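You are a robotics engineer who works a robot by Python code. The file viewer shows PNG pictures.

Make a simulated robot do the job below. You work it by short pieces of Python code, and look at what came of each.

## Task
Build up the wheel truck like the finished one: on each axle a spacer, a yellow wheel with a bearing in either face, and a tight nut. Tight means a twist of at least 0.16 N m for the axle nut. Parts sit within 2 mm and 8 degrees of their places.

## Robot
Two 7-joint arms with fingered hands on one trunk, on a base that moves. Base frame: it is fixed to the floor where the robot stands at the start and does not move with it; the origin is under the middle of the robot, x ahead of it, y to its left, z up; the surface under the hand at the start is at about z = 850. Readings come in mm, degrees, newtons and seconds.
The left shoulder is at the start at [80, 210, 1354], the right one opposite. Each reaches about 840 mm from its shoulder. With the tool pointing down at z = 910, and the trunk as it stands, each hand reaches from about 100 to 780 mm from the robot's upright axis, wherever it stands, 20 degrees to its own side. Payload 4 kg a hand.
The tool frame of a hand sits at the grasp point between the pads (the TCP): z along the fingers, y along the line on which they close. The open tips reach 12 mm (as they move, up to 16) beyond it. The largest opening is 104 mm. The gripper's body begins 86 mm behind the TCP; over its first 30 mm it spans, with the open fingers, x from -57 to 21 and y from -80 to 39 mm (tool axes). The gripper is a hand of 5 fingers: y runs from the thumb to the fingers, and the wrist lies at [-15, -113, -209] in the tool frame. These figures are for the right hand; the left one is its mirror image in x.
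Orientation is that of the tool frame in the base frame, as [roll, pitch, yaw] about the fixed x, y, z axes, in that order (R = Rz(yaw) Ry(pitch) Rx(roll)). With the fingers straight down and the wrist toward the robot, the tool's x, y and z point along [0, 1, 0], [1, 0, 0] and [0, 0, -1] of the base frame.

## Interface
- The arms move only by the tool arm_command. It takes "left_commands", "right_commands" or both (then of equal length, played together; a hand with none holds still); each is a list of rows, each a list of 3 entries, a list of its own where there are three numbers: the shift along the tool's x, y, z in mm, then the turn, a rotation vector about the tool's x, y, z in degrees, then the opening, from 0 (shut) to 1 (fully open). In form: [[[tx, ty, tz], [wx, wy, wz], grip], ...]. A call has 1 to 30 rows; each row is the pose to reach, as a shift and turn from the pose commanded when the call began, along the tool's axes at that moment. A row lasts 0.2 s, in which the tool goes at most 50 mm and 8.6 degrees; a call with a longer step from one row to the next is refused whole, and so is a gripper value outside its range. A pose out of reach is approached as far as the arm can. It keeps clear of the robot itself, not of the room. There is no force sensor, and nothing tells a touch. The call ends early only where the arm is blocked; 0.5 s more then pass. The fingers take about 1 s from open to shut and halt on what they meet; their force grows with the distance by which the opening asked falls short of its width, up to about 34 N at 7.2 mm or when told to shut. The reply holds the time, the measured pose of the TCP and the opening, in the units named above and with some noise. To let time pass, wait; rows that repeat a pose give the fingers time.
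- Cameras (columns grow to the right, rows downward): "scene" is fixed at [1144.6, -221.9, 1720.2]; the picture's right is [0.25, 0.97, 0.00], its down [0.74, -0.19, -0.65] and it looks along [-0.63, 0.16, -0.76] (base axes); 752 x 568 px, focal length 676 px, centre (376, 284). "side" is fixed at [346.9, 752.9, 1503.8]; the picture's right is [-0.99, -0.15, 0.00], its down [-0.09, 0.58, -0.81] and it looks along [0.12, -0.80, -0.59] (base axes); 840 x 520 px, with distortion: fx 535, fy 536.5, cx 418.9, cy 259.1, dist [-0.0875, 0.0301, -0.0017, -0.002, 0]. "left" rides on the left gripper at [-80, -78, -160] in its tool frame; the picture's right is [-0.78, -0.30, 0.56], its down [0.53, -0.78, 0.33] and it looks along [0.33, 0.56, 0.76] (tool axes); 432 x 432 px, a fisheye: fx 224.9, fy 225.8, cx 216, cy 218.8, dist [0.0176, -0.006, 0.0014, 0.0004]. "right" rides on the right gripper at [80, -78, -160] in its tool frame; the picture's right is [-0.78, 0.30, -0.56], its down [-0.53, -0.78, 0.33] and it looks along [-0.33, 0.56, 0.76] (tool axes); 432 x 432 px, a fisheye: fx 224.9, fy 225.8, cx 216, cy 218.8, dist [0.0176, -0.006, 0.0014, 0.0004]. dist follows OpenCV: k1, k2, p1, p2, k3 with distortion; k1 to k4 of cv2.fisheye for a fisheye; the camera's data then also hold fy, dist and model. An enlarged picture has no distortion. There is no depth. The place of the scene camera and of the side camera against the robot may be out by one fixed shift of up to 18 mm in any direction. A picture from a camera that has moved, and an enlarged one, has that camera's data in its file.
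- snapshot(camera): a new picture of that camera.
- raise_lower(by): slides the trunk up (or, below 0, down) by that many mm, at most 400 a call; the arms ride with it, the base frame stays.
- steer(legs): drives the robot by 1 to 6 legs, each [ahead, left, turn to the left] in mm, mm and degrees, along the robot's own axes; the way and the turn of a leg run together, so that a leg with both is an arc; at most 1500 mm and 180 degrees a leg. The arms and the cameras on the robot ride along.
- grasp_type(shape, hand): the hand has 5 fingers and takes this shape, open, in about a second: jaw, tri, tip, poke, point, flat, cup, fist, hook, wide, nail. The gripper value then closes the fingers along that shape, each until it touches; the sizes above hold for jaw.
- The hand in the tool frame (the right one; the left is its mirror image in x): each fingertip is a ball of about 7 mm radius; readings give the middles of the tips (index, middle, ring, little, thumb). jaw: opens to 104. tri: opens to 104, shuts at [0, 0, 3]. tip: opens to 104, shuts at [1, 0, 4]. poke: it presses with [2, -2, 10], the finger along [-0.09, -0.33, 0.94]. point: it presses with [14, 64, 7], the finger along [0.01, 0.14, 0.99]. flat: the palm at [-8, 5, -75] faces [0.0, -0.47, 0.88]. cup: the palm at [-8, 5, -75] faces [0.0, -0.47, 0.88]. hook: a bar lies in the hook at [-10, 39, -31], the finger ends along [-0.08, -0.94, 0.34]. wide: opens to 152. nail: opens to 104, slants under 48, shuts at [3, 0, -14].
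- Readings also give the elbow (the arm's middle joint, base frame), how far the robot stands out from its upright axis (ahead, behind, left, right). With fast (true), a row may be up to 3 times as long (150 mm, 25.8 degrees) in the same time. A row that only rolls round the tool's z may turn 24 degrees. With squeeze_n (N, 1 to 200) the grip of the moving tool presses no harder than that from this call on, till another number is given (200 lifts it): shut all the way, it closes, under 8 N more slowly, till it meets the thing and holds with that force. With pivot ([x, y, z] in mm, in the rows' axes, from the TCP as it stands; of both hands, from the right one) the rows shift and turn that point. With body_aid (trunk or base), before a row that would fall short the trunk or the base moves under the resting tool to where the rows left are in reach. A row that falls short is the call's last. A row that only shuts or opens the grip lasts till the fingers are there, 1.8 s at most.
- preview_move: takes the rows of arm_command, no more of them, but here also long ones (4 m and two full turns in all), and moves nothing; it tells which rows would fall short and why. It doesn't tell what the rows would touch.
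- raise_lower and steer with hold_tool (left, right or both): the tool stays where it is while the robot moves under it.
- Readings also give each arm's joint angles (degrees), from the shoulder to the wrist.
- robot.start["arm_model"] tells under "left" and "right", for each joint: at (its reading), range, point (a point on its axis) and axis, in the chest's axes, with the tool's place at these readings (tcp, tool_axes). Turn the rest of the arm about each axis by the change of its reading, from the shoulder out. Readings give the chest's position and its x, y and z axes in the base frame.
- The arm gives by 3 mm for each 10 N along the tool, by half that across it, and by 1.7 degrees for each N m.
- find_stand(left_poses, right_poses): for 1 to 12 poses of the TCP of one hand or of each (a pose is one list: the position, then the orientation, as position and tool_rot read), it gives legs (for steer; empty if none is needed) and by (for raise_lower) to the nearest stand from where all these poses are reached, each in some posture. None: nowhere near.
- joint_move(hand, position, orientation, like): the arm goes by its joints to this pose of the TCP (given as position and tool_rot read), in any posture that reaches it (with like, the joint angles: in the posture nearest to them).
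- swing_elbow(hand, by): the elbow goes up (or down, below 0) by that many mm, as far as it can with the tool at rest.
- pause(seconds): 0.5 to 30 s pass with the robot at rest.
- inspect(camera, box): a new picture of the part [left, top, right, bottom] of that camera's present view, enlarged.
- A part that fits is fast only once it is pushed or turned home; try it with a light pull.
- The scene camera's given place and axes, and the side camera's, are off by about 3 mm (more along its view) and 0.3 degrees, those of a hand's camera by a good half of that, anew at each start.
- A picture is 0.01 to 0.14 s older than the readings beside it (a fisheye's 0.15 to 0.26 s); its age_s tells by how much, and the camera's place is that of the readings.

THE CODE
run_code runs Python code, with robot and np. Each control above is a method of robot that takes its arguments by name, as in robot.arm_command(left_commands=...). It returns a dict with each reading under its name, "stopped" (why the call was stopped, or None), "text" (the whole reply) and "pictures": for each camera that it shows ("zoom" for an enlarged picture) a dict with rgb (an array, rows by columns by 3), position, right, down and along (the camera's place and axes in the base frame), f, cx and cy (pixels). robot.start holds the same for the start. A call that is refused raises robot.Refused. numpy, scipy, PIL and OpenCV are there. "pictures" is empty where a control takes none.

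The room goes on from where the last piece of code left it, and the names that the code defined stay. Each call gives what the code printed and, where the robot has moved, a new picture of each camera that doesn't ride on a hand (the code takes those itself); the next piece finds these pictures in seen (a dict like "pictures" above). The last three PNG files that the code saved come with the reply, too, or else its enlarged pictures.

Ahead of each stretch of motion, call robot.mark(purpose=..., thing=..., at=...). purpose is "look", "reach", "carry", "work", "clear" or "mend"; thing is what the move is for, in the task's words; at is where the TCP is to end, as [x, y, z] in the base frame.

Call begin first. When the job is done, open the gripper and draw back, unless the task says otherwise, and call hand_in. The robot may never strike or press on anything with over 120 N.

Request:
begin()

```text
The code runs in /workdir/runs/start0.
clock: 0.0
left_position: [378.8, 254.5, 1115.9]
left_tool_rot: [-180.0, 0.0, 89.9]
left_opening: 103.8
left_shape: jaw
left_fingertips: [[-6.4, 57.6, 2.7], [10.9, 59.1, 3.7], [27.7, 59.7, 0.7], [42.6, 57.4, -18.9], [0.1, -58.8, 2.5]]
left_joint angles: [19.4, 14.3, -1.8, 134.6, 11.8, -112.7, -9.4]
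left_elbow: [130.9, 231.9, 1057.6]
right_position: [534.2, -95.0, 1118.9]
right_tool_rot: [-179.9, 0.0, 90.0]
right_opening: 103.7
right_shape: jaw
right_fingertips: [[5.9, 58.2, 3.3], [-11.0, 58.8, 4.1], [-28.0, 59.2, -0.6], [-43.7, 56.2, -19.3], [-0.8, -59.1, 1.9]]
right_joint angles: [-31.5, 37.3, 19.8, 100.3, -19.0, -97.7, 2.6]
right_elbow: [217.5, -118.4, 1105.1]
trunk travel left (down, up): [-729.0, 111.0]
robot x, y, heading: [3.9, -0.2, 0.1]
stands out: [611.0, 270.0, 317.0, 298.0]
chest position: [3.2, 0.5, 1354.4]
chest axes: [[1.0, 0.0, -0.0022], [0.0, 1.0, -0.0005], [0.0022, 0.0005, 1.0]]
at 0 s; pictures: scene, side
```

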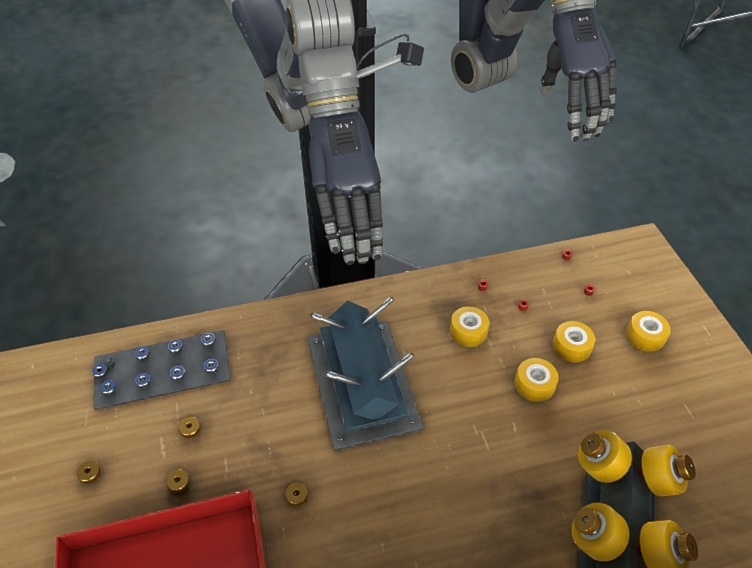

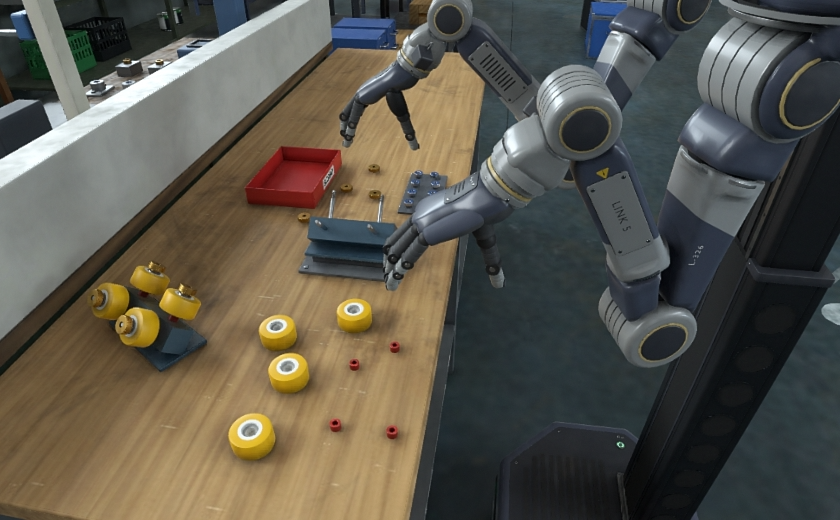

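```python
import numpy as np, cv2, json, os
from PIL import Image
print(robot.start.keys())
for k,v in robot.start.items():
    if k not in('pictures','text'): print(k, v)
for c,p in robot.start['pictures'].items():
    print(c,{k:(v if k!='rgb' else v.shape) for k,v in p.items()})
def zoom(cam,box,name=None):
    r=robot.inspect(camera=cam,box=box)
    p=r['pictures']['zoom']
    if name: Image.fromarray(p['rgb']).save(name+'.png')
    return p
Z={}
Z['s_truck']=zoom('scene',[290,280,440,460],'s_truck')
Z['s_bear']=zoom('scene',[80,315,240,420],'s_bear')
Z['s_model']=zoom('scene',[560,420,710,568],'s_model')
print({k:(v if k!='rgb' else v.shape) for k,v in Z['s_truck'].items()})
print([m for m in dir(robot) if not m.startswith('_')])
```

```text
dict_keys(['stopped', 'text', 'clock', 'left_position', 'left_tool_rot', 'left_opening', 'left_shape', 'left_fingertips', 'left_joint angles', 'left_elbow', 'right_position', 'right_tool_rot', 'right_opening', 'right_shape', 'right_fingertips', 'right_joint angles', 'right_elbow', 'trunk travel left (down, up)', 'robot x, y, heading', 'stands out', 'chest position', 'chest axes', 'pictures', 'arm_model'])
stopped None
clock 0.0
left_position [378.8, 254.5, 1115.9]
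left_tool_rot [-180.0, 0.0, 89.9]
left_opening 103.8
left_shape jaw
left_fingertips [[-6.4, 57.6, 2.7], [10.9, 59.1, 3.7], [27.7, 59.7, 0.7], [42.6, 57.4, -18.9], [0.1, -58.8, 2.5]]
left_joint angles [19.4, 14.3, -1.8, 134.6, 11.8, -112.7, -9.4]
left_elbow [130.9, 231.9, 1057.6]
right_position [534.2, -95.0, 1118.9]
right_tool_rot [-179.9, 0.0, 90.0]
right_opening 103.7
right_shape jaw
right_fingertips [[5.9, 58.2, 3.3], [-11.0, 58.8, 4.1], [-28.0, 59.2, -0.6], [-43.7, 56.2, -19.3], [-0.8, -59.1, 1.9]]
right_joint angles [-31.5, 37.3, 19.8, 100.3, -19.0, -97.7, 2.6]
right_elbow [217.5, -118.4, 1105.1]
trunk travel left (down, up) [-729.0, 111.0]
robot x, y, heading [3.9, -0.2, 0.1]
stands out [611.0, 270.0, 317.0, 298.0]
chest position [3.2, 0.5, 1354.4]
chest axes [[1.0, 0.0, -0.0022], [0.0, 1.0, -0.0005], [0.0022, 0.0005, 1.0]]
arm_model {'left': {'at': [19.42, 14.35, -1.83, 134.64, 11.83, -112.74, -9.35], 'range': [[-107.0, 107.0], [-66.0, 124.0], [-147.0, 147.0], [2.0, 147.0], [-164.0, 164.0], [-115.0, 115.0], [-172.0, 172.0]], 'point': [[76.9, 209.2, 70.4], [77.1, 209.3, 0.4], [98.3, 216.7, -86.8], [129.4, 228.3, -295.1], [160.2, 237.4, -202.5], [260.4, 267.8, -27.4], [302.7, 267.9, -83.2]], 'axis': [[-0.0022, -0.0005, 1.0], [0.3326, -0.9431, 0.0002], [-0.2358, -0.0829, 0.9683], [0.3032, -0.9529, -0.0078], [-0.4913, -0.1493, -0.8581], [0.1293, -0.9868, 0.0977], [-0.6045, -0.0004, 0.7966]], 'slides': [False, False, False, False, False, False, False], 'tcp': [374.6, 252.9, -236.3], 'tool_axes': [[0.0001, 1.0, 0.0006], [1.0, -0.0001, 0.0034], [0.0034, 0.0006, -1.0]]}, 'right': {'at': [-31.54, 37.32, 19.75, 100.32, -18.99, -97.71, 2.61], 'range': [[-107.0, 107.0], [-66.0, 124.0], [-147.0, 147.0], [2.0, 147.0], [-164.0, 164.0], [-115.0, 115.0], [-172.0, 172.0]], 'point':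 [[76.9, -210.8, 70.2], [77.1, -210.7, 0.2], [123.7, -182.1, -71.3], [216.3, -117.5, -249.5], [271.1, -119.9, -168.2], [415.5, -110.8, -24.3], [457.8, -110.7, -80.1]], 'axis': [[0.0022, 0.0005, -1.0], [0.5231, -0.8523, 0.0007], [0.5184, 0.3176, -0.794], [0.2637, -0.9426, -0.2048], [0.7074, 0.0446, 0.7054], [0.0359, -0.999, 0.0272], [0.6046, 0.0, -0.7966]], 'slides': [False, False, False, False, False, False, False], 'tcp': [529.6, -95.7, -233.1], 'tool_axes': [[0.0004, 1.0, 0.0003], [1.0, -0.0004, 0.0034], [0.0034, 0.0003, -1.0]]}}
scene {'position': array([1144.6, -221.9, 1720.2]), 'right': array([0.2493, 0.9684, 0.    ]), 'down': array([ 0.7366, -0.1896, -0.6492]), 'along': array([-0.6287,  0.1619, -0.7606]), 'f': 676.3, 'cx': 376.0, 'cy': 284.0, 'age_s': 0.129, 'rgb': (568, 752, 3)}
right {'position': array([ 456.8,  -14.5, 1277.1]), 'right': array([ 0.297 , -0.7763,  0.556 ]), 'down': array([-0.7777, -0.5345, -0.3309]), 'along': array([ 0.554 , -0.3342, -0.7625]), 'f': 224.9, 'cx': 216.0, 'cy': 218.8, 'fy': 225.8, 'dist': array([ 0.0176, -0.006 ,  0.0014,  0.0004]), 'model': 'fisheye', 'age_s': 0.246, 'rgb': (432, 432, 3)}
left {'position': array([ 301.8,  174.2, 1274.1]), 'right': array([-0.2948, -0.7773, -0.5559]), 'down': array([-0.7772,  0.5334, -0.3338]), 'along': array([ 0.556 ,  0.3336, -0.7612]), 'f': 224.9, 'cx': 216.0, 'cy': 218.8, 'fy': 225.8, 'dist': array([ 0.0176, -0.006 ,  0.0014,  0.0004]), 'model': 'fisheye', 'age_s': 0.217, 'rgb': (432, 432, 3)}
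side {'position': array([ 346.9,  752.9, 1503.8]), 'right': array([-0.9882, -0.1532,  0.    ]), 'down': array([-0.09  ,  0.5808, -0.8091]), 'along': array([ 0.124 , -0.7995, -0.5877]), 'f': 535.0, 'cx': 418.9, 'cy': 259.1, 'fy': 536.5, 'dist': array([-0.0875,  0.0301, -0.0017, -0.002 ,  0.    ]), 'model': 'radial', 'age_s': 0.131, 'rgb': (520, 840, 3)}
{'position': array([1144.6, -221.9, 1720.2]), 'right': array([0.2493, 0.9684, 0.    ]), 'down': array([ 0.7366, -0.1896, -0.6492]), 'along': array([-0.6287,  0.1619, -0.7606]), 'f': 2134.0, 'cx': 410.7, 'cy': 12.6, 'age_s': 0.129, 'rgb': (568, 752, 3)}
['Refused', 'start']
at 0 s; pictures: s_truck.png, s_bear.png, s_model.png
```

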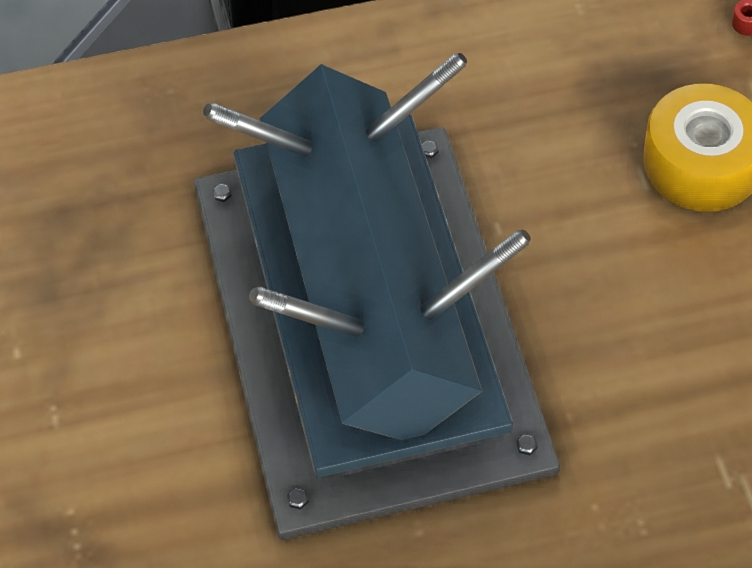

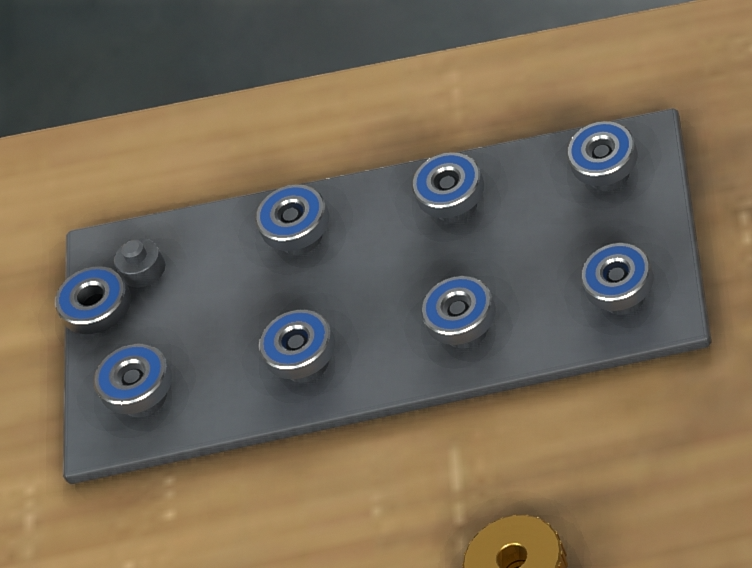

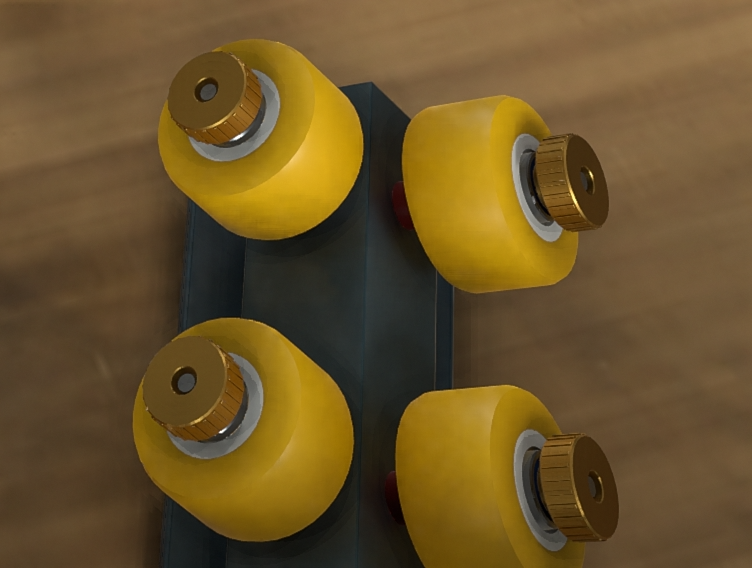

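```python
Z['d_truck']=zoom('side',[285,180,405,290],'d_truck')
Z['d_model']=zoom('side',[75,250,225,380],'d_model')
Z['d_wheels']=zoom('side',[215,285,425,470],'d_wheels')
for k in Z: print(k,Z[k]['f'],Z[k]['cx'],Z[k]['cy'],Z[k]['rgb'].shape,Z[k]['along'])
```

```text
s_truck 2134.0 410.7 12.6 (568, 752, 3) [-0.6287  0.1619 -0.7606]
s_bear 3178.4 1391.2 -108.4 (568, 752, 3) [-0.6287  0.1619 -0.7606]
s_model 2595.4 -618.0 -521.9 (568, 752, 3) [-0.6287  0.1619 -0.7606]
d_truck 2518.9 769.4 373.2 (519, 840, 3) [ 0.124  -0.7995 -0.5877]
d_model 2068.9 1485.4 34.8 (519, 840, 3) [ 0.124  -0.7995 -0.5877]
d_wheels 1462.2 696.3 -70.6 (519, 840, 3) [ 0.124  -0.7995 -0.5877]
at 0 s; pictures: d_truck.png, d_model.png, d_wheels.png
```

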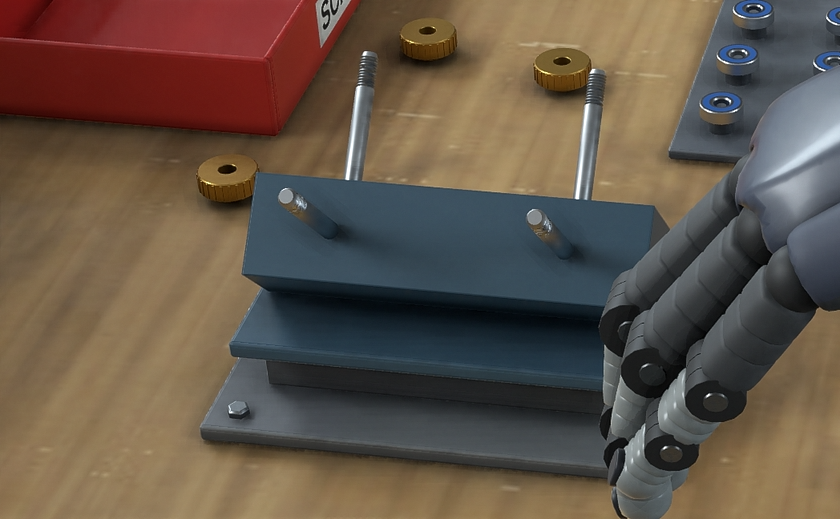

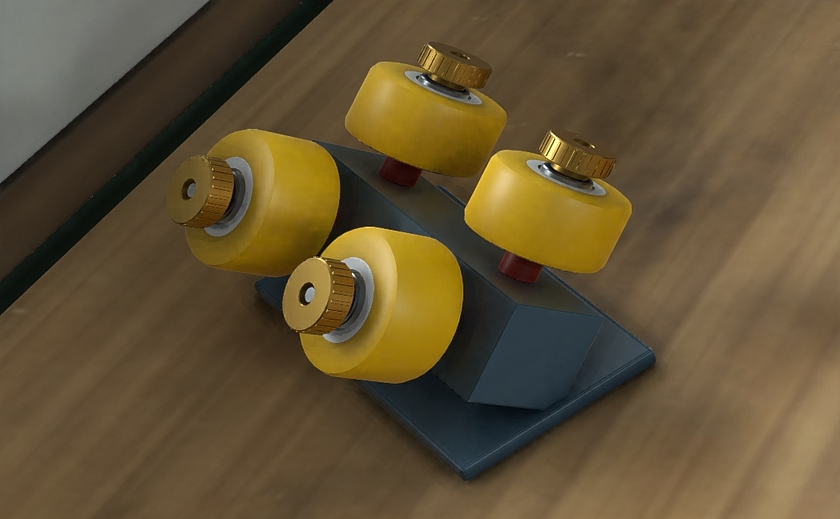

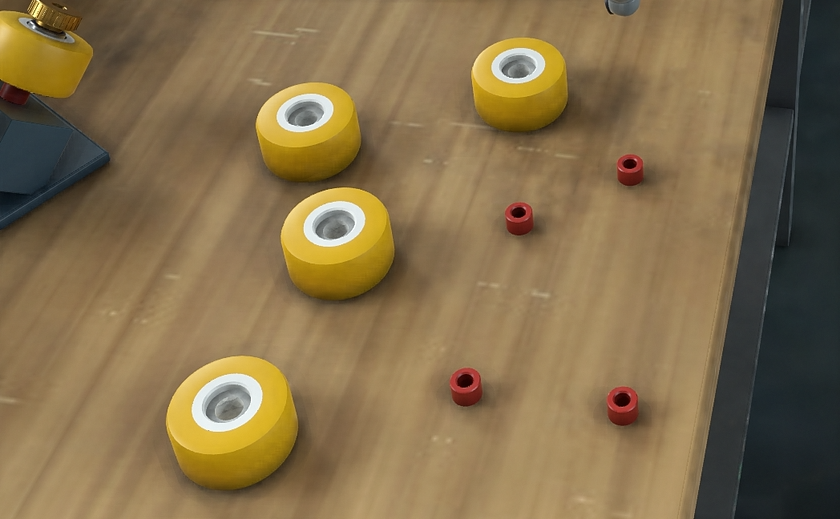

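```python
Z['s_wheels']=zoom('scene',[440,240,680,410],'s_wheels')
Z['s_nuts']=zoom('scene',[65,400,320,520],'s_nuts')
Z['d_nuts']=zoom('side',[290,150,460,230],'d_nuts')
```

```text
at 0 s; pictures: s_wheels.png, s_nuts.png, d_nuts.png
```

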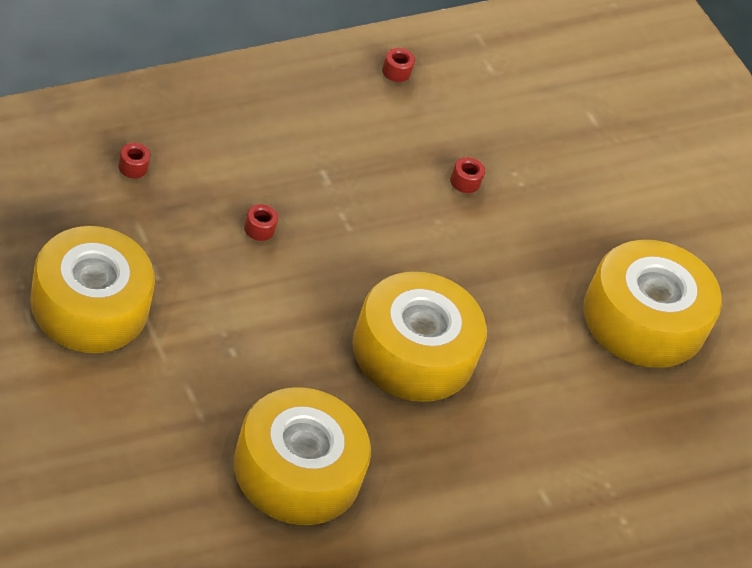

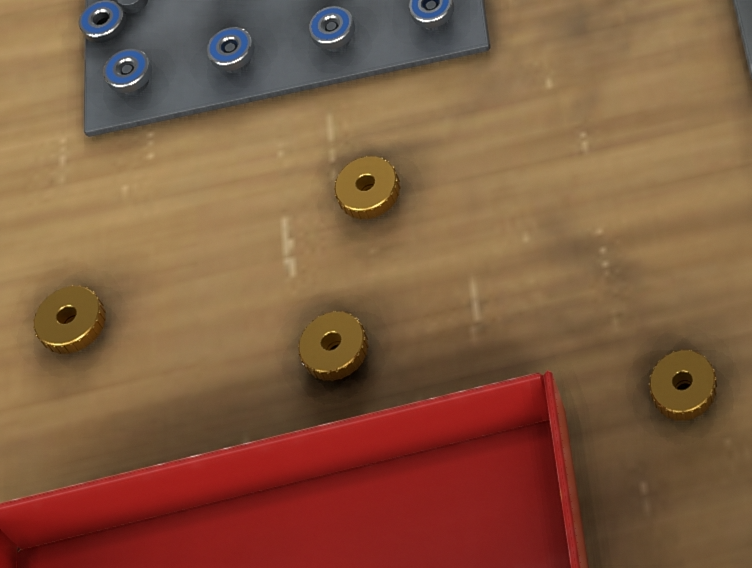

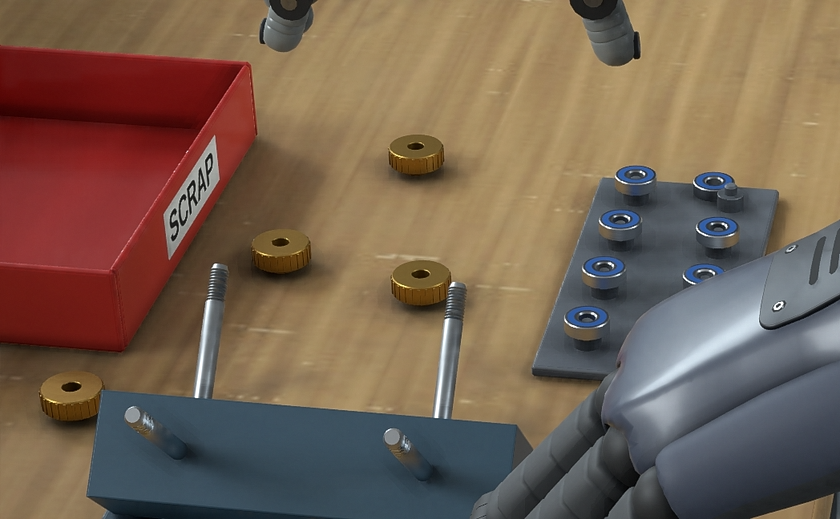

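```python
from scipy.spatial.transform import Rotation as Rot
from scipy.optimize import least_squares
np.set_printoptions(precision=2,suppress=True,linewidth=160)
def camR(p):
    M=np.array([p['right'],p['down'],p['along']],float)
    U,S,Vt=np.linalg.svd(M); return U@Vt
def ray(p,uv):
    u,v=uv; f=p['f']; fy=p.get('fy',f); m=p.get('model')
    if m=='fisheye':
        K=np.array([[f,0,p['cx']],[0,fy,p['cy']],[0,0,1.]])
        x,y=cv2.fisheye.undistortPoints(np.array([[[u,v]]],float),K,np.array(p['dist'],float))[0,0]
    elif m=='radial':
        K=np.array([[f,0,p['cx']],[0,fy,p['cy']],[0,0,1.]])
        x,y=cv2.undistortPoints(np.array([[[u,v]]],float),K,np.array(p['dist'],float))[0,0]
    else: x,y=(u-p['cx'])/f,(v-p['cy'])/fy
    d=camR(p).T@np.array([x,y,1.]); return np.array(p['position'],float),d/np.linalg.norm(d)
def proj(p,X):
    X=np.atleast_2d(np.array(X,float)); c=(X-p['position'])@camR(p).T
    f=p['f']; fy=p.get('fy',f); m=p.get('model')
    if m=='fisheye':
        r=np.hypot(c[:,0],c[:,1]); th=np.arctan2(r,c[:,2]); k=p['dist']
        td=th*(1+k[0]*th**2+k[1]*th**4+k[2]*th**6+k[3]*th**8); s=td/np.maximum(r,1e-9)
        x,y=c[:,0]*s,c[:,1]*s
    else:
        x,y=c[:,0]/c[:,2],c[:,1]/c[:,2]
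        if m=='radial':
            k1,k2,p1,p2,k3=p['dist']; r2=x*x+y*y; g=1+k1*r2+k2*r2**2+k3*r2**3
            x,y=x*g+2*p1*x*y+p2*(r2+2*x*x), y*g+p1*(r2+2*y*y)+2*p2*x*y
    return np.stack([f*x+p['cx'],fy*y+p['cy']],1)
def tri(obs):
    A=np.zeros((3,3));b=np.zeros(3);rs=[ray(p,uv) for p,uv in obs]
    for o,d in rs:
        M=np.eye(3)-np.outer(d,d);A+=M;b+=M@o
    X=np.linalg.solve(A,b)
    return X,np.array([np.linalg.norm(np.cross(X-o,d)) for o,d in rs])
def onz(p,uv,z):
    o,d=ray(p,uv); return o+d*(z-o[2])/d[2]
pts={
'tipRfar':[('s_truck',(257,296)),('d_truck',(370,55))],
'tipRnear':[('s_truck',(210,109)),('d_truck',(597,72))],
'tipLfar':[('s_truck',(524,236)),('d_truck',(286,196))],
'tipLnear':[('s_truck',(461,59)),('d_truck',(534,216))],
'rootLfar':[('s_truck',(428,314)),('d_truck',(329,231))],
'rootLnear':[('s_truck',(372,135)),('d_truck',(564,251))],
'w1':[('s_wheels',(95,269)),('d_wheels',(518,65))],
'w2':[('s_wheels',(308,437)),('d_wheels',(305,112))],
'w3':[('s_wheels',(426,317)),('d_wheels',(334,223))],
'w4':[('s_wheels',(661,284)),('d_wheels',(228,402))],
'sp1':[('s_wheels',(135,153)),('d_wheels',(630,163))],
'sp2':[('s_wheels',(262,215)),('d_wheels',(518,211))],
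'sp3':[('s_wheels',(469,167)),('d_wheels',(465,379))],
'sp4':[('s_wheels',(400,58)),('d_wheels',(623,398))],
'n1':[('s_nuts',(682,380)),('d_nuts',(71,387))],
'n2':[('s_nuts',(365,182)),('d_nuts',(421,274))],
'n3':[('s_nuts',(331,340)),('d_nuts',(280,242))],
'n4':[('s_nuts',(66,314)),('d_nuts',(416,146))],
'b1':[('s_bear',(616,270)),('d_nuts',(586,317))],
'b2':[('s_bear',(456,304)),('d_nuts',(604,267))],
'b3':[('s_bear',(295,337)),('d_nuts',(620,220))],
'b4':[('s_bear',(131,372)),('d_nuts',(635,176))],
'b7':[('s_bear',(291,211)),('d_nuts',(717,228))],
'b8':[('s_bear',(90,293)),('d_nuts',(712,181))],
}
for k,o in pts.items():
    X,e=tri([(Z[a],uv) for a,uv in o]); print(k,X,e)
for c in('left','right'):
    r=robot.snapshot(camera=c); p=r['pictures'][c]; Z[c+'0']=p
    Image.fromarray(p['rgb']).resize((864,864),Image.LANCZOS).save(c+'0.png')
```

```text
tipRfar [ 663.15 -163.7   978.75] [0.88 0.88]
tipRnear [ 563.43 -163.75  979.15] [0.53 0.53]
tipLfar [663.15 -48.85 979.1 ] [0.07 0.07]
tipLnear [563.82 -49.23 979.04] [0.23 0.23]
rootLfar [663.31 -90.55 935.96] [0.38 0.38]
rootLnear [563.38 -90.85 935.92] [0.27 0.27]
w1 [565.63  78.01 888.97] [0.51 0.51]
w2 [682.99 140.49 889.38] [0.57 0.57]
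w3 [633.64 223.64 889.05] [0.99 0.99]
w4 [643.91 344.44 888.67] [1.28 1.28]
sp1 [483.43 132.01 868.15] [0.52 0.52]
sp2 [540.27 180.74 868.74] [0.93 0.93]
sp3 [537.63 298.9  868.83] [1.42 1.42]
sp4 [454.94 297.52 867.87] [0.79 0.79]
n1 [ 763.65 -231.61  871.61] [0.37 0.37]
n2 [ 628.34 -360.72  870.98] [1.12 1.12]
n3 [ 705.35 -381.27  871.65] [0.94 0.94]
n4 [ 661.92 -497.27  871.14] [1.5 1.5]
b1 [ 538.51 -319.81  877.83] [0.97 0.97]
b2 [ 538.28 -369.85  877.41] [1.19 1.19]
b3 [ 538.22 -419.18  877.52] [1.18 1.18]
b4 [ 538.32 -468.79  877.26] [1.26 1.26]
b7 [ 488.77 -419.01  877.04] [1.23 1.23]
b8 [ 499.67 -483.51  869.98] [1.24 1.24]
at 0 s; pictures: left0.png, right0.png
```

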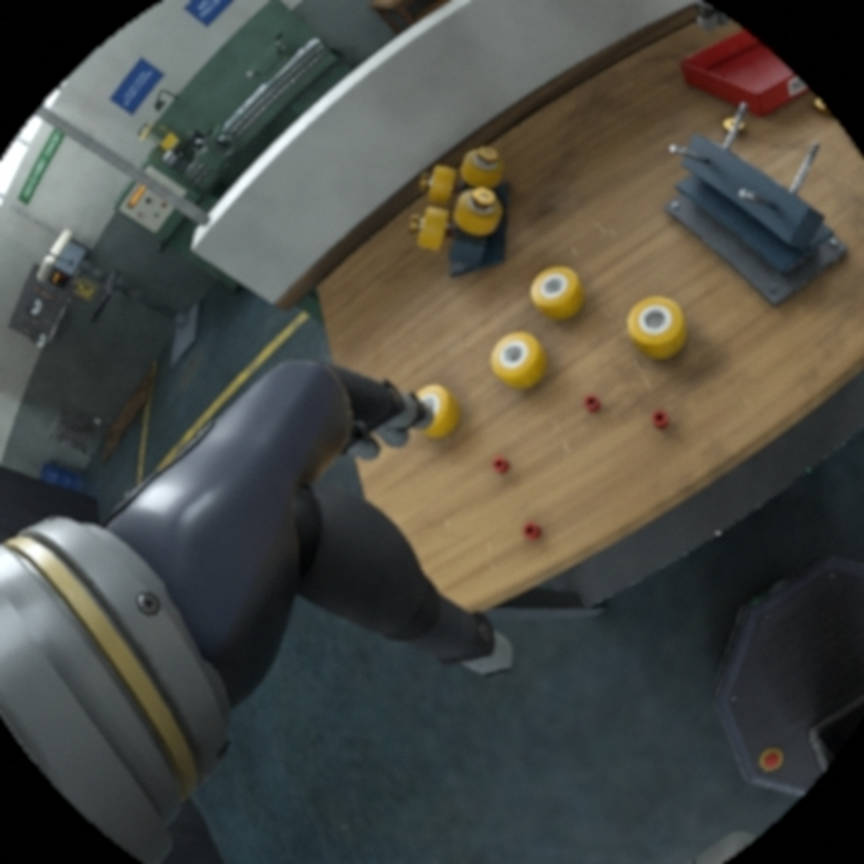

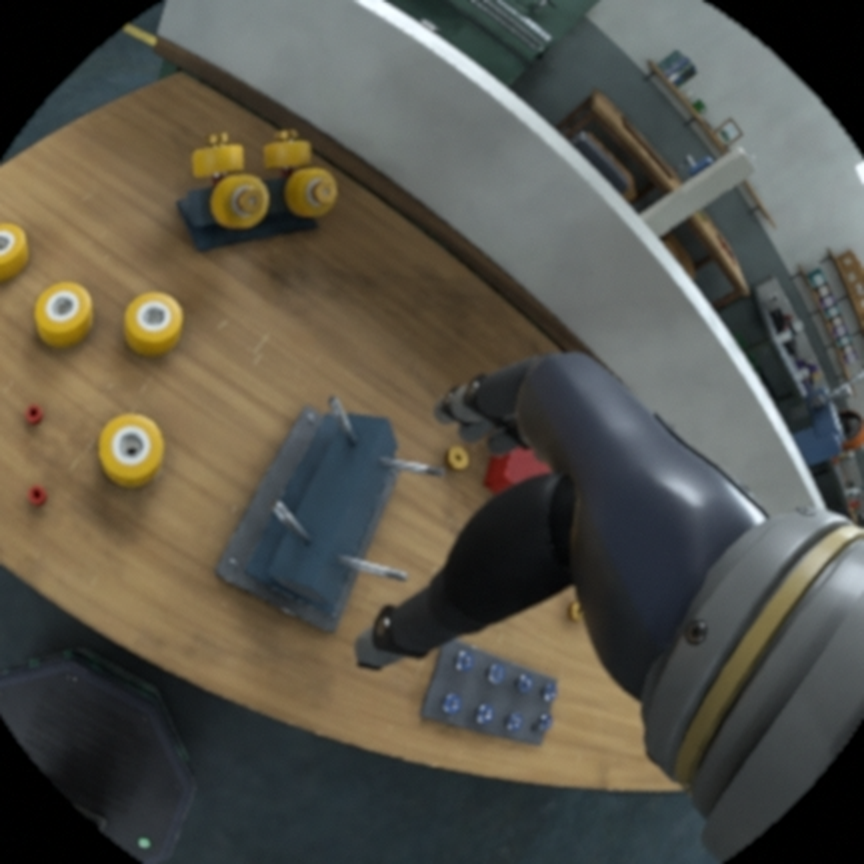

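```python
Z['r_truck']=zoom('right',[100,185,240,325],'r_truck')
Z['r_bear']=zoom('right',[200,300,300,390],'r_bear')
Z['r_wheels']=zoom('right',[0,130,130,270],'r_wheels')
for k in ['r_truck','r_bear','r_wheels']: print({a:(v if a!='rgb' else v.shape) for a,v in Z[k].items()})
```

```text
{'position': array([ 456.8,  -14.5, 1277.1]), 'right': array([ 0.3 , -0.78,  0.56]), 'down': array([-0.78, -0.53, -0.33]), 'along': array([ 0.55, -0.33, -0.76]), 'f': 592.7, 'cx': 363.5, 'cy': 98.8, 'age_s': 0.246, 'rgb': (432, 432, 3)}
{'position': array([ 456.8,  -14.5, 1277.1]), 'right': array([ 0.3 , -0.78,  0.56]), 'down': array([-0.78, -0.53, -0.33]), 'along': array([ 0.55, -0.33, -0.76]), 'f': 698.7, 'cx': 75.3, 'cy': -262.9, 'age_s': 0.246, 'rgb': (432, 432, 3)}
{'position': array([ 456.8,  -14.5, 1277.1]), 'right': array([ 0.3 , -0.78,  0.56]), 'down': array([-0.78, -0.53, -0.33]), 'along': array([ 0.55, -0.33, -0.76]), 'f': 387.0, 'cx': 587.4, 'cy': 270.6, 'age_s': 0.246, 'rgb': (432, 432, 3)}
at 0 s; pictures: r_truck.png, r_bear.png, r_wheels.png
```

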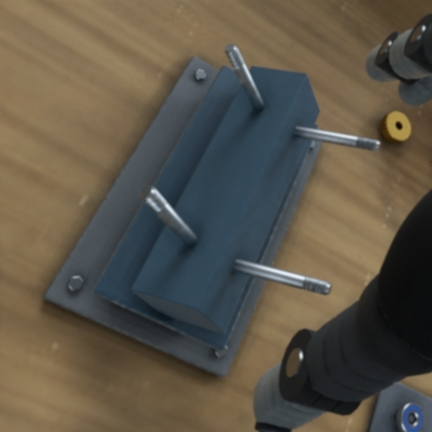

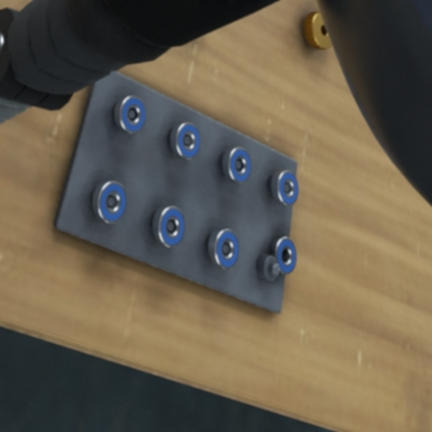

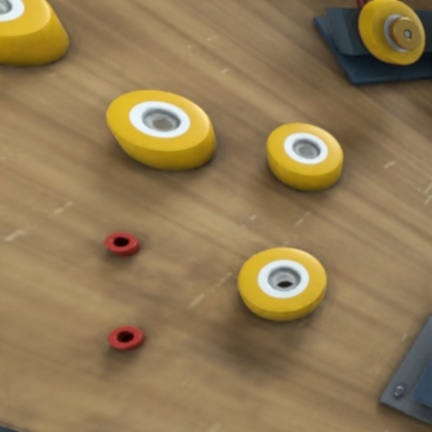

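```python
Z['l_truck']=zoom('left',[325,45,425,155],'l_truck')
Z['l_wheels']=zoom('left',[230,125,360,280],'l_wheels')
Z['l_model']=zoom('left',[195,60,275,140],'l_model')
for k in ['l_truck','l_wheels']: print({a:(v if a!='rgb' else v.shape) for a,v in Z[k].items()})
```

```text
{'position': array([ 301.8,  174.2, 1274.1]), 'right': array([-0.29, -0.78, -0.56]), 'down': array([-0.78,  0.53, -0.33]), 'along': array([ 0.56,  0.33, -0.76]), 'f': 236.0, 'cx': -74.4, 'cy': 506.0, 'age_s': 0.217, 'rgb': (432, 432, 3)}
{'position': array([ 301.8,  174.2, 1274.1]), 'right': array([-0.29, -0.78, -0.56]), 'down': array([-0.78,  0.53, -0.33]), 'along': array([ 0.56,  0.33, -0.76]), 'f': 517.0, 'cx': -5.1, 'cy': 265.5, 'age_s': 0.217, 'rgb': (432, 432, 3)}
at 0 s; pictures: l_truck.png, l_wheels.png, l_model.png
```

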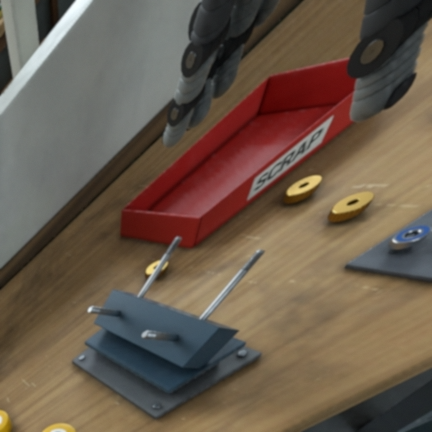

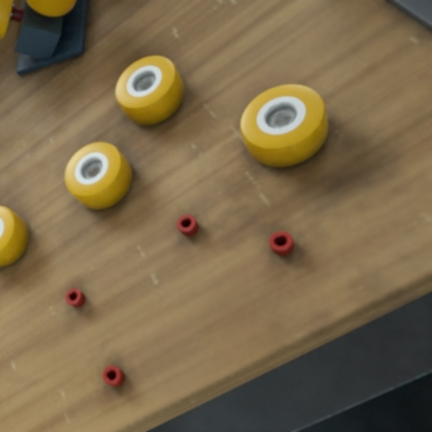

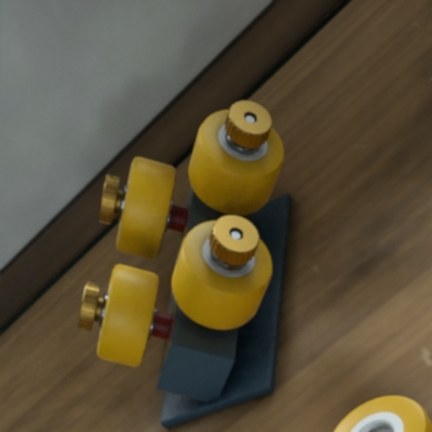

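```python
add={
'tipRfar':[('r_truck',(378,146)),('l_truck',(178.5,238.5))],
'tipRnear':[('r_truck',(328,289)),('l_truck',(261,252))],
'tipLfar':[('r_truck',(231,48)),('l_truck',(90,310))],
'tipLnear':[('r_truck',(152,194)),('l_truck',(144.5,334.5))],
'w1':[('r_wheels',(283.5,278.5)),('l_wheels',(281,115))],
'w2':[('r_wheels',(305.5,148)),('l_wheels',(144.5,80))],
'w3':[('r_wheels',(160,119)),('l_wheels',(91.5,168))],
'sp1':[('r_wheels',(125,336.5)),('l_wheels',(280.5,241))],
'sp2':[('r_wheels',(121,241.5)),('l_wheels',(186,223))],
'sp3':[('l_wheels',(73.5,296.5))],
'sp4':[('l_wheels',(111.5,375))],
'n1':[('r_truck',(398.5,125))],
'n2':[('l_truck',(352,202))],
'n3':[('l_truck',(303,185.5))],
'b1':[('r_bear',(133,114))],'b2':[('r_bear',(188,140))],'b3':[('r_bear',(239,164))],'b4':[('r_bear',(287.5,187))],
'b7':[('r_bear',(226,248))],'b8':[('r_bear',(286,255))],
}
for k,v in add.items(): pts[k]=pts[k]+v
pts['b5']=[('s_bear',(601,148)),('r_bear',(112,201))]
pts['b6']=[('s_bear',(447,179)),('r_bear',(171.5,226)),]
camof={'s':'scene','d':'side','r':'right','l':'left'}
def corr(p,dp,dr):
    q=dict(p); R=camR(p)@Rot.from_rotvec(np.radians(dr)).as_matrix().T
    q['position']=np.array(p['position'])+dp; q['right'],q['down'],q['along']=R; return q
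names=list(pts)
X0=np.array([tri([(Z[a],uv) for a,uv in pts[k][:2]])[0] for k in names])
def unpack(x):
    sh=x[:3]; C={}
    for i,c in enumerate('sdrl'):
        C[c]=(x[3+6*i:6+6*i]+(sh if c in 'sd' else 0),x[6+6*i:9+6*i])
    return C,x[27:].reshape(-1,3)
def res(x):
    C,X=unpack(x); r=[x[:3]/12]
    for i,c in enumerate('sdrl'):
        s=1 if c in 'sd' else 0.55
        r+= [x[3+6*i:6+6*i]/(2.2*s), x[6+6*i:9+6*i]/(0.22*s)]
    cs={a:corr(Z[a],*C[a[0]]) for a in Z if a[1]=='_'}
    for k,P in zip(names,X):
        for a,uv in pts[k]: r.append((proj(cs[a],P)[0]-uv)/(1.0 if a[0] in 'sd' else 0.8))
    return np.concatenate(r)
s=least_squares(res,np.r_[np.zeros(27),X0.ravel()],loss='soft_l1')
C,X=unpack(s.x); print(s.x[:3],C, np.sqrt(np.mean(s.fun[27:]**2)))
cov=np.linalg.inv(s.jac.T@s.jac); print(np.sqrt(np.diag(cov))[:30])
for k,P in zip(names,X): print(k,P)
P0=dict(zip(names,X))
```

```text
[-10.46  -8.18  -7.55] {'s': (array([-9.79, -8.23, -6.13]), array([-0.02,  0.01, -0.19])), 'd': (array([-11.46,  -8.36,  -9.39]), array([0.02, 0.02, 0.1 ])), 'r': (array([-0.91,  0.46, -1.06]), array([-0.04,  0.12,  0.05])), 'l': (array([ 1.08, -0.38,  1.23]), array([ 0.09, -0.09, -0.06]))} 0.49935577176771506
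[2.83 2.27 3.31 2.11 2.04 2.41 0.11 0.15 0.11 2.22 2.05 2.57 0.11 0.14 0.09 1.39 1.06 1.45 0.09 0.15 0.09 1.45 1.05 1.49 0.11 0.14 0.09 1.7  1.37 1.82]
tipRfar [ 652.27 -170.09  970.08]
tipRnear [ 552.42 -169.77  970.69]
tipLfar [652.27 -54.87 970.37]
tipLnear [552.91 -55.54 970.46]
rootLfar [652.44 -96.83 927.23]
rootLnear [552.52 -96.84 927.58]
w1 [554.83  72.13 880.81]
w2 [672.28 134.32 880.72]
w3 [622.91 217.72 880.55]
w4 [633.44 338.43 880.16]
sp1 [473.15 126.33 860.36]
sp2 [529.67 174.97 860.58]
sp3 [526.94 293.05 860.61]
sp4 [444.54 291.88 860.37]
n1 [ 752.94 -238.36  862.58]
n2 [ 617.62 -367.25  862.73]
n3 [ 694.59 -388.09  862.99]
n4 [ 651.11 -504.02  862.71]
b1 [ 527.66 -326.02  869.61]
b2 [ 527.58 -376.02  869.27]
b3 [ 527.55 -425.34  869.47]
b4 [ 527.63 -475.01  869.39]
b7 [ 478.1  -425.04  869.17]
b8 [ 488.78 -489.68  862.08]
b5 [ 478.05 -326.08  869.01]
b6 [ 477.9  -375.68  869.13]
at 0 s; pictures: none, as the robot has not moved
```

```python
import time
CC=C
def cz(cam,box,name=None):
    p=zoom(cam,box,name); c={'scene':'s','side':'d','right':'r','left':'l'}[cam]
    return corr(p,*CC[c]) if c in 'sd' else p
def fixed(cam):
    return corr(robot.start['pictures'][cam],*CC['s' if cam=='scene' else 'd'])
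def look(cam,X,half=30,name=None):
    p=fixed(cam); u,v=proj(p,X)[0]; d=np.linalg.norm(np.array(X)-p['position'])
    h=max(half*p['f']/d,8); H,W=p['rgb'].shape[:2]; w=h*W/H
    box=[int(round(max(0,u-w))),int(round(max(0,v-h))),int(round(min(W,u+w))),int(round(min(H,v+h)))]
    return cz(cam,box,name)
q=look('scene',[652,-75,950],45,'a'); print(q['f'])
q=look('scene',P0['w1'],36,'b'); print(q['f'])
q=look('side',P0['n3'],30,'c'); print(q['f'])
```

```text
5733.1
8336.9
7892.6
at 0 s; pictures: a.png, b.png, c.png
```

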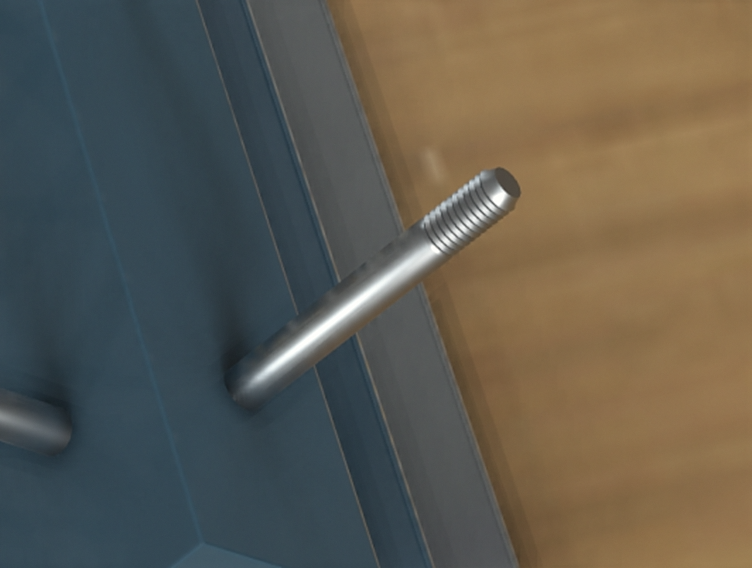

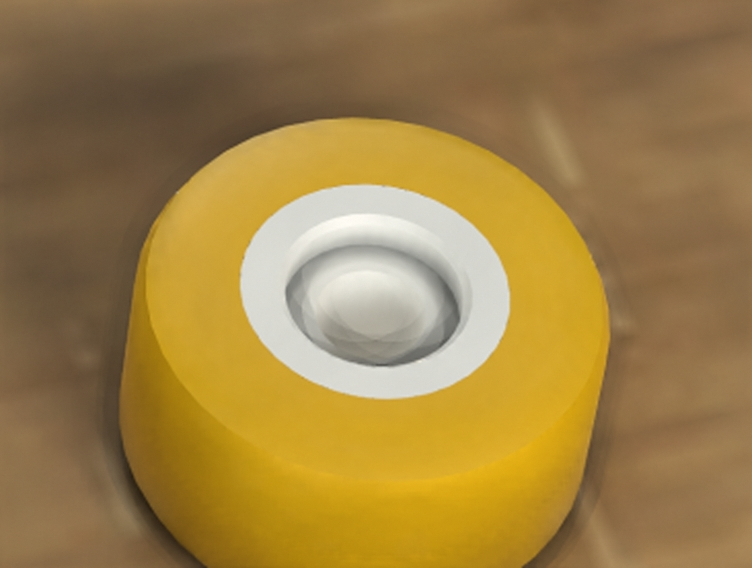

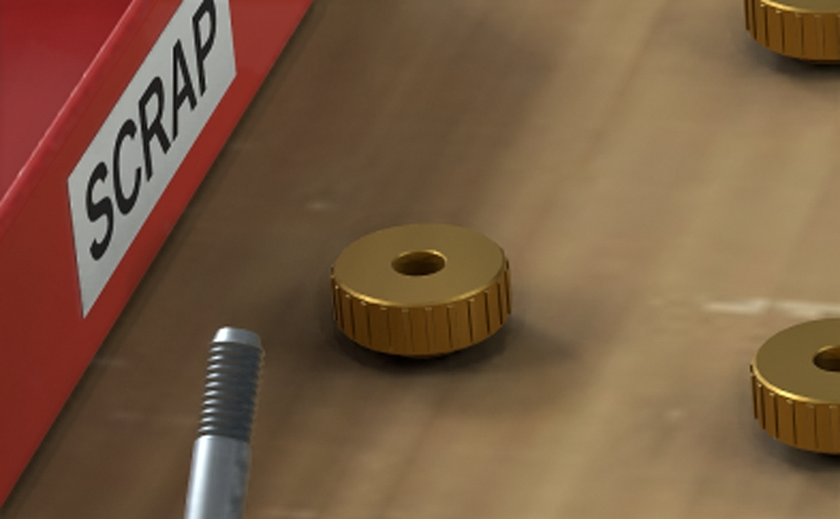

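```python
Z['l_m2']=zoom('left',[208,82,236,130],'a')
q=look('side',P0['b2']+[0,0,-5],40,'b'); print(q['f'])
q=look('side',P0['sp3']+[0,0,-5],22,'c'); print(q['f'])
```

```text
7892.6
7892.6
at 0 s; pictures: a.png, b.png, c.png
```

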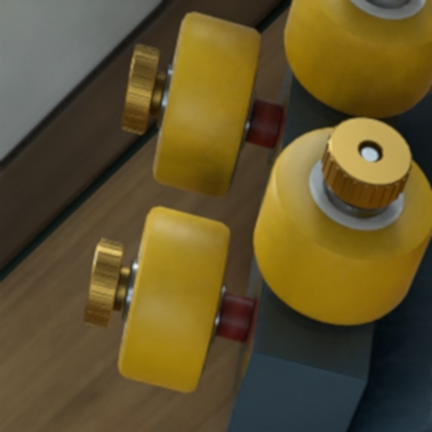

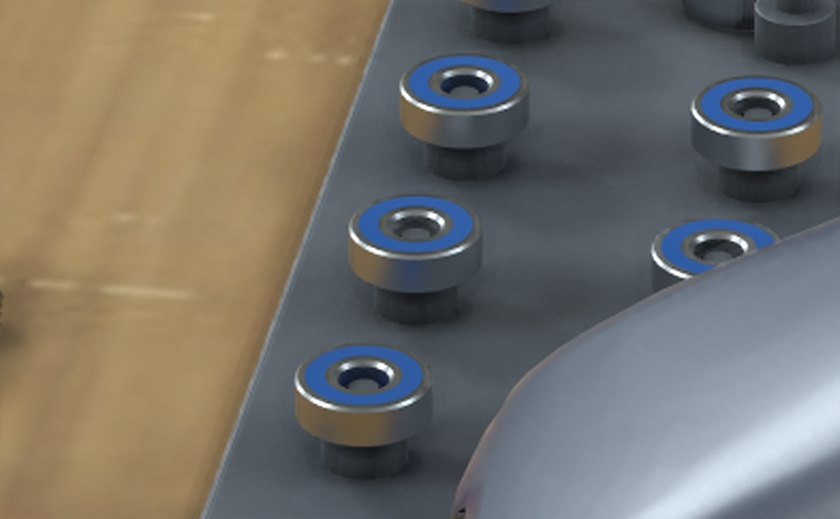

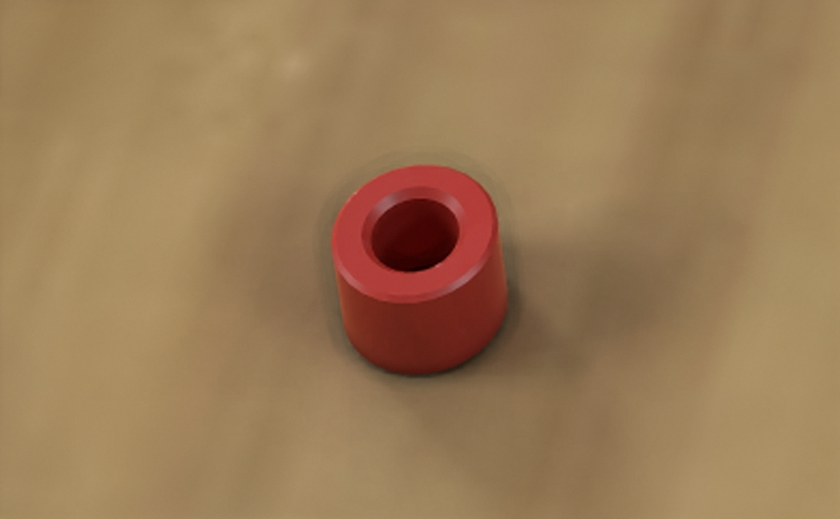

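```python
Z['s_m2']=cz('scene',[635,435,705,500],'a')
Z['d_m2']=cz('side',[150,275,210,330],'b')
Z['r_w1']=zoom('right',[45,203,87,245],'c')
```

```text
at 0 s; pictures: a.png, b.png, c.png
```

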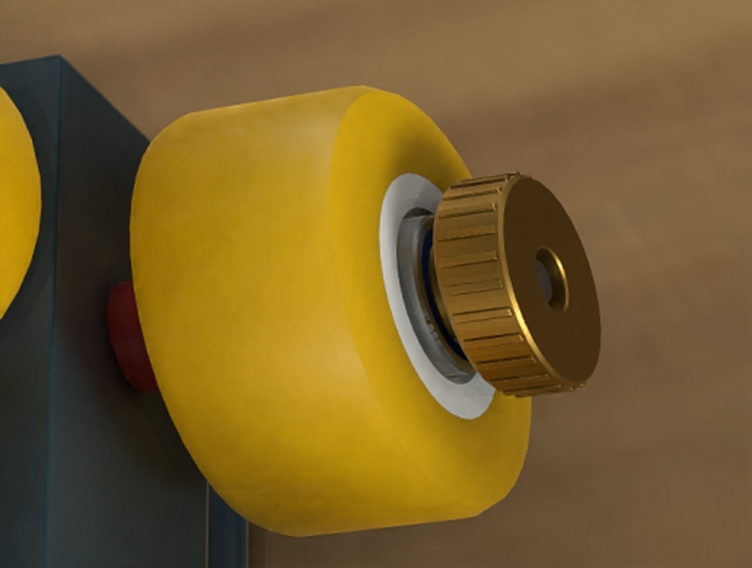

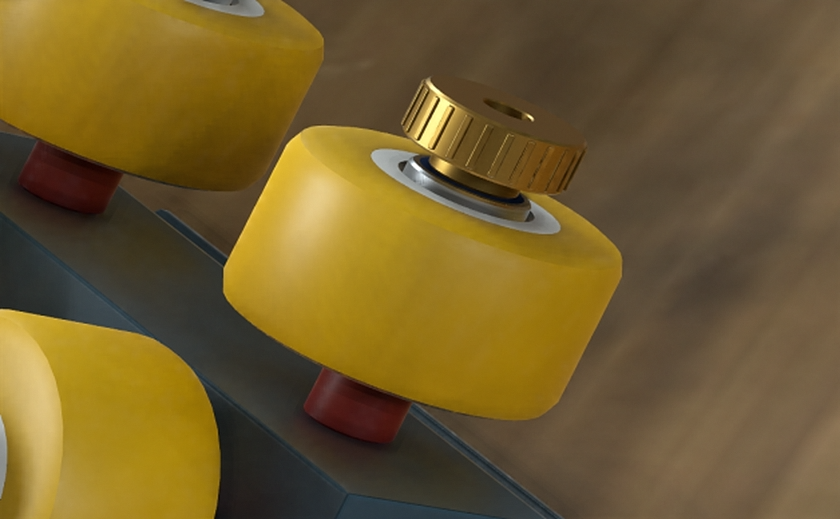

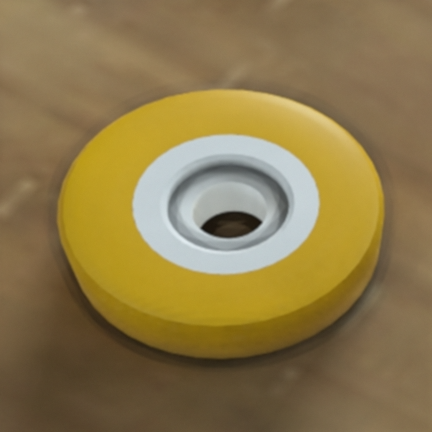

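```python
from scipy.ndimage import map_coordinates, gaussian_filter
def unit(v): v=np.array(v,float); return v/np.linalg.norm(v)
def basis(n):
    n=unit(n); a=np.cross(n,[1,0,0]) if abs(n[0])<0.9 else np.cross(n,[0,1,0]); a=unit(a); return a,np.cross(n,a)
def circ(c,n,r,N=72):
    a,b=basis(n); t=np.linspace(0,2*np.pi,N,endpoint=False)
    return np.array(c,float)+r*(np.outer(np.cos(t),a)+np.outer(np.sin(t),b))
def draw(p,curves,name=None,S=1,dots=None,crop=None):
    im=np.ascontiguousarray(p['rgb'].copy())
    if S!=1: im=cv2.resize(im,None,fx=S,fy=S,interpolation=cv2.INTER_CUBIC)
    cols=[(255,0,255),(0,255,0),(0,255,255),(255,255,255),(255,128,0),(80,120,255)]
    for i,X in enumerate(curves):
        uv=(proj(p,X)+PIXO+0.5)*S-0.5
        for u,v in uv:
            if abs(u)<1e4 and abs(v)<1e4: cv2.circle(im,(int(round(u*16)),int(round(v*16))),14,cols[i%6],-1,cv2.LINE_AA,4)
    if dots is not None:
        for u,v in (np.array(dots)+0.5)*S-0.5: cv2.circle(im,(int(round(u*16)),int(round(v*16))),14,(255,0,0),-1,cv2.LINE_AA,4)
    if crop is not None: im=im[int(crop[1]*S):int(crop[3]*S),int(crop[0]*S):int(crop[2]*S)]
    if name: Image.fromarray(im).save(name+'.png')
    return im
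PIXO=-0.5
def mosaic(ims,name,cols=2,w=None):
    w=w or max(i.shape[1] for i in ims)
    ims=[cv2.resize(i,(w,int(i.shape[0]*w/i.shape[1])),interpolation=cv2.INTER_AREA) if i.shape[1]!=w else i for i in ims]
    h=max(i.shape[0] for i in ims); rows=(len(ims)+cols-1)//cols
    M=np.zeros((rows*h,cols*w,3),np.uint8)
    for k,i in enumerate(ims): M[k//cols*h:k//cols*h+i.shape[0],k%cols*w:k%cols*w+w]=i
    Image.fromarray(M).save(name+'.png')
def blob(p,mask,X,minA=50):
    n,lab,st,ce=cv2.connectedComponentsWithStats(mask.astype(np.uint8))
    uv=proj(p,X)[0]; best=None
    for i in range(1,n):
        if st[i,4]<minA: continue
        d=np.hypot(st[i,0]+st[i,2]/2-uv[0],st[i,1]+st[i,3]/2-uv[1])
        if best is None or d<best[0]: best=(d,i)
    m=(lab==best[1]).astype(np.uint8)
    cs,_=cv2.findContours(m,cv2.RETR_EXTERNAL,cv2.CHAIN_APPROX_NONE)
    return max(cs,key=len)[:,0,:].astype(float)
def rays(p,uv):
    uv=np.array(uv,float)-PIXO
    d=np.c_[(uv[:,0]-p['cx'])/p['f'],(uv[:,1]-p['cy'])/p.get('fy',p['f']),np.ones(len(uv))]@camR(p)
    return np.array(p['position'],float),d/np.linalg.norm(d,axis=1)[:,None]
def circ_res(p,uv,c,n,r):
    o,d=rays(p,uv); t=((c-o)@n)/(d@n); Q=o+d*t[:,None]; return np.linalg.norm(Q-c,axis=1)-r
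def hsv(p): return cv2.cvtColor(cv2.GaussianBlur(p['rgb'],(0,0),0.8),cv2.COLOR_RGB2HSV).astype(int)
def m_white(p): h=hsv(p); return (h[...,1]<110)&(h[...,2]>110)&~((h[...,0]>10)&(h[...,0]<25)&(h[...,1]>60)&(h[...,2]<185))
def m_blue(p): h=hsv(p); return (h[...,0]>100)&(h[...,0]<122)&(h[...,1]>105)&(h[...,2]>90)
def m_red(p): h=hsv(p); return ((h[...,0]<8)|(h[...,0]>170))&(h[...,1]>120)
def m_yel(p): h=hsv(p); return (h[...,0]>17)&(h[...,0]<32)&(h[...,1]>175)
UP=np.array([0,0,1.])
ims=[];OBS={}
for k in['w1','w2','w3','w4']:
    obs=[]
    for cam in('scene','side'):
        q=look(cam,P0[k]-[0,0,12],45); obs.append((q,blob(q,m_white(q),P0[k])))
    s=least_squares(lambda x:np.concatenate([circ_res(q,c,x[:3],UP,x[3]) for q,c in obs]),np.r_[P0[k],16],loss='soft_l1',f_scale=0.2)
    print(k,s.x,np.std(s.fun)); OBS[k]=obs
    if k in('w1','w3'):
        for q,c in obs: ims.append(draw(q,[circ(s.x[:3],UP,s.x[3]),circ(s.x[:3],UP,11),circ(s.x[:3]-[0,0,2],UP,27),circ(s.x[:3]-[0,0,15.5],UP,29),circ(s.x[:3]-[0,0,29],UP,27)]))
mosaic(ims,'a',w=752)
for k in['b1','b2','b3','b4','b7','b8']:
    obs=[]
    for cam in('scene','side'):
        q=look(cam,P0[k],25); obs.append((q,blob(q,m_blue(q),P0[k])))
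    s=least_squares(lambda x:np.concatenate([circ_res(q,c,x[:3],UP,x[3]) for q,c in obs]),np.r_[P0[k],9],loss='soft_l1',f_scale=0.2)
    print(k,s.x,np.std(s.fun)); OBS[k]=obs
    if k=='b1':
        c=s.x[:3]
        mosaic([draw(q,[circ(c,UP,s.x[3]),circ(c-[0,0,0.5],UP,11),circ(c-[0,0,7],UP,11),circ(c-[0,0,15],UP,7),circ(c-[0,0,1],UP,4)]) for q,_ in obs],'b',w=752)
```

```text
w1 [554.96  72.16 880.27  16.87] 0.057838968004693805
w2 [672.24 134.36 880.2   16.9 ] 0.08452123071763198
w3 [622.82 217.85 880.22  16.89] 0.06246108316500536
w4 [633.59 338.68 880.27  16.89] 0.05797599067609556
b1 [ 527.77 -326.31  869.62    9.22] 0.1902204403210545
b2 [ 527.83 -376.01  869.68    9.23] 0.2166673309621795
b3 [ 527.9  -425.7   869.76    9.24] 0.2478922601739081
b4 [ 527.94 -475.37  869.77    9.25] 0.26003364411734264
b7 [ 478.47 -425.36  869.77    9.24] 0.30240716098943243
b8 [ 488.97 -489.89  861.93    9.22] 0.3354741786559462
at 0 s; pictures: a.png, b.png
```

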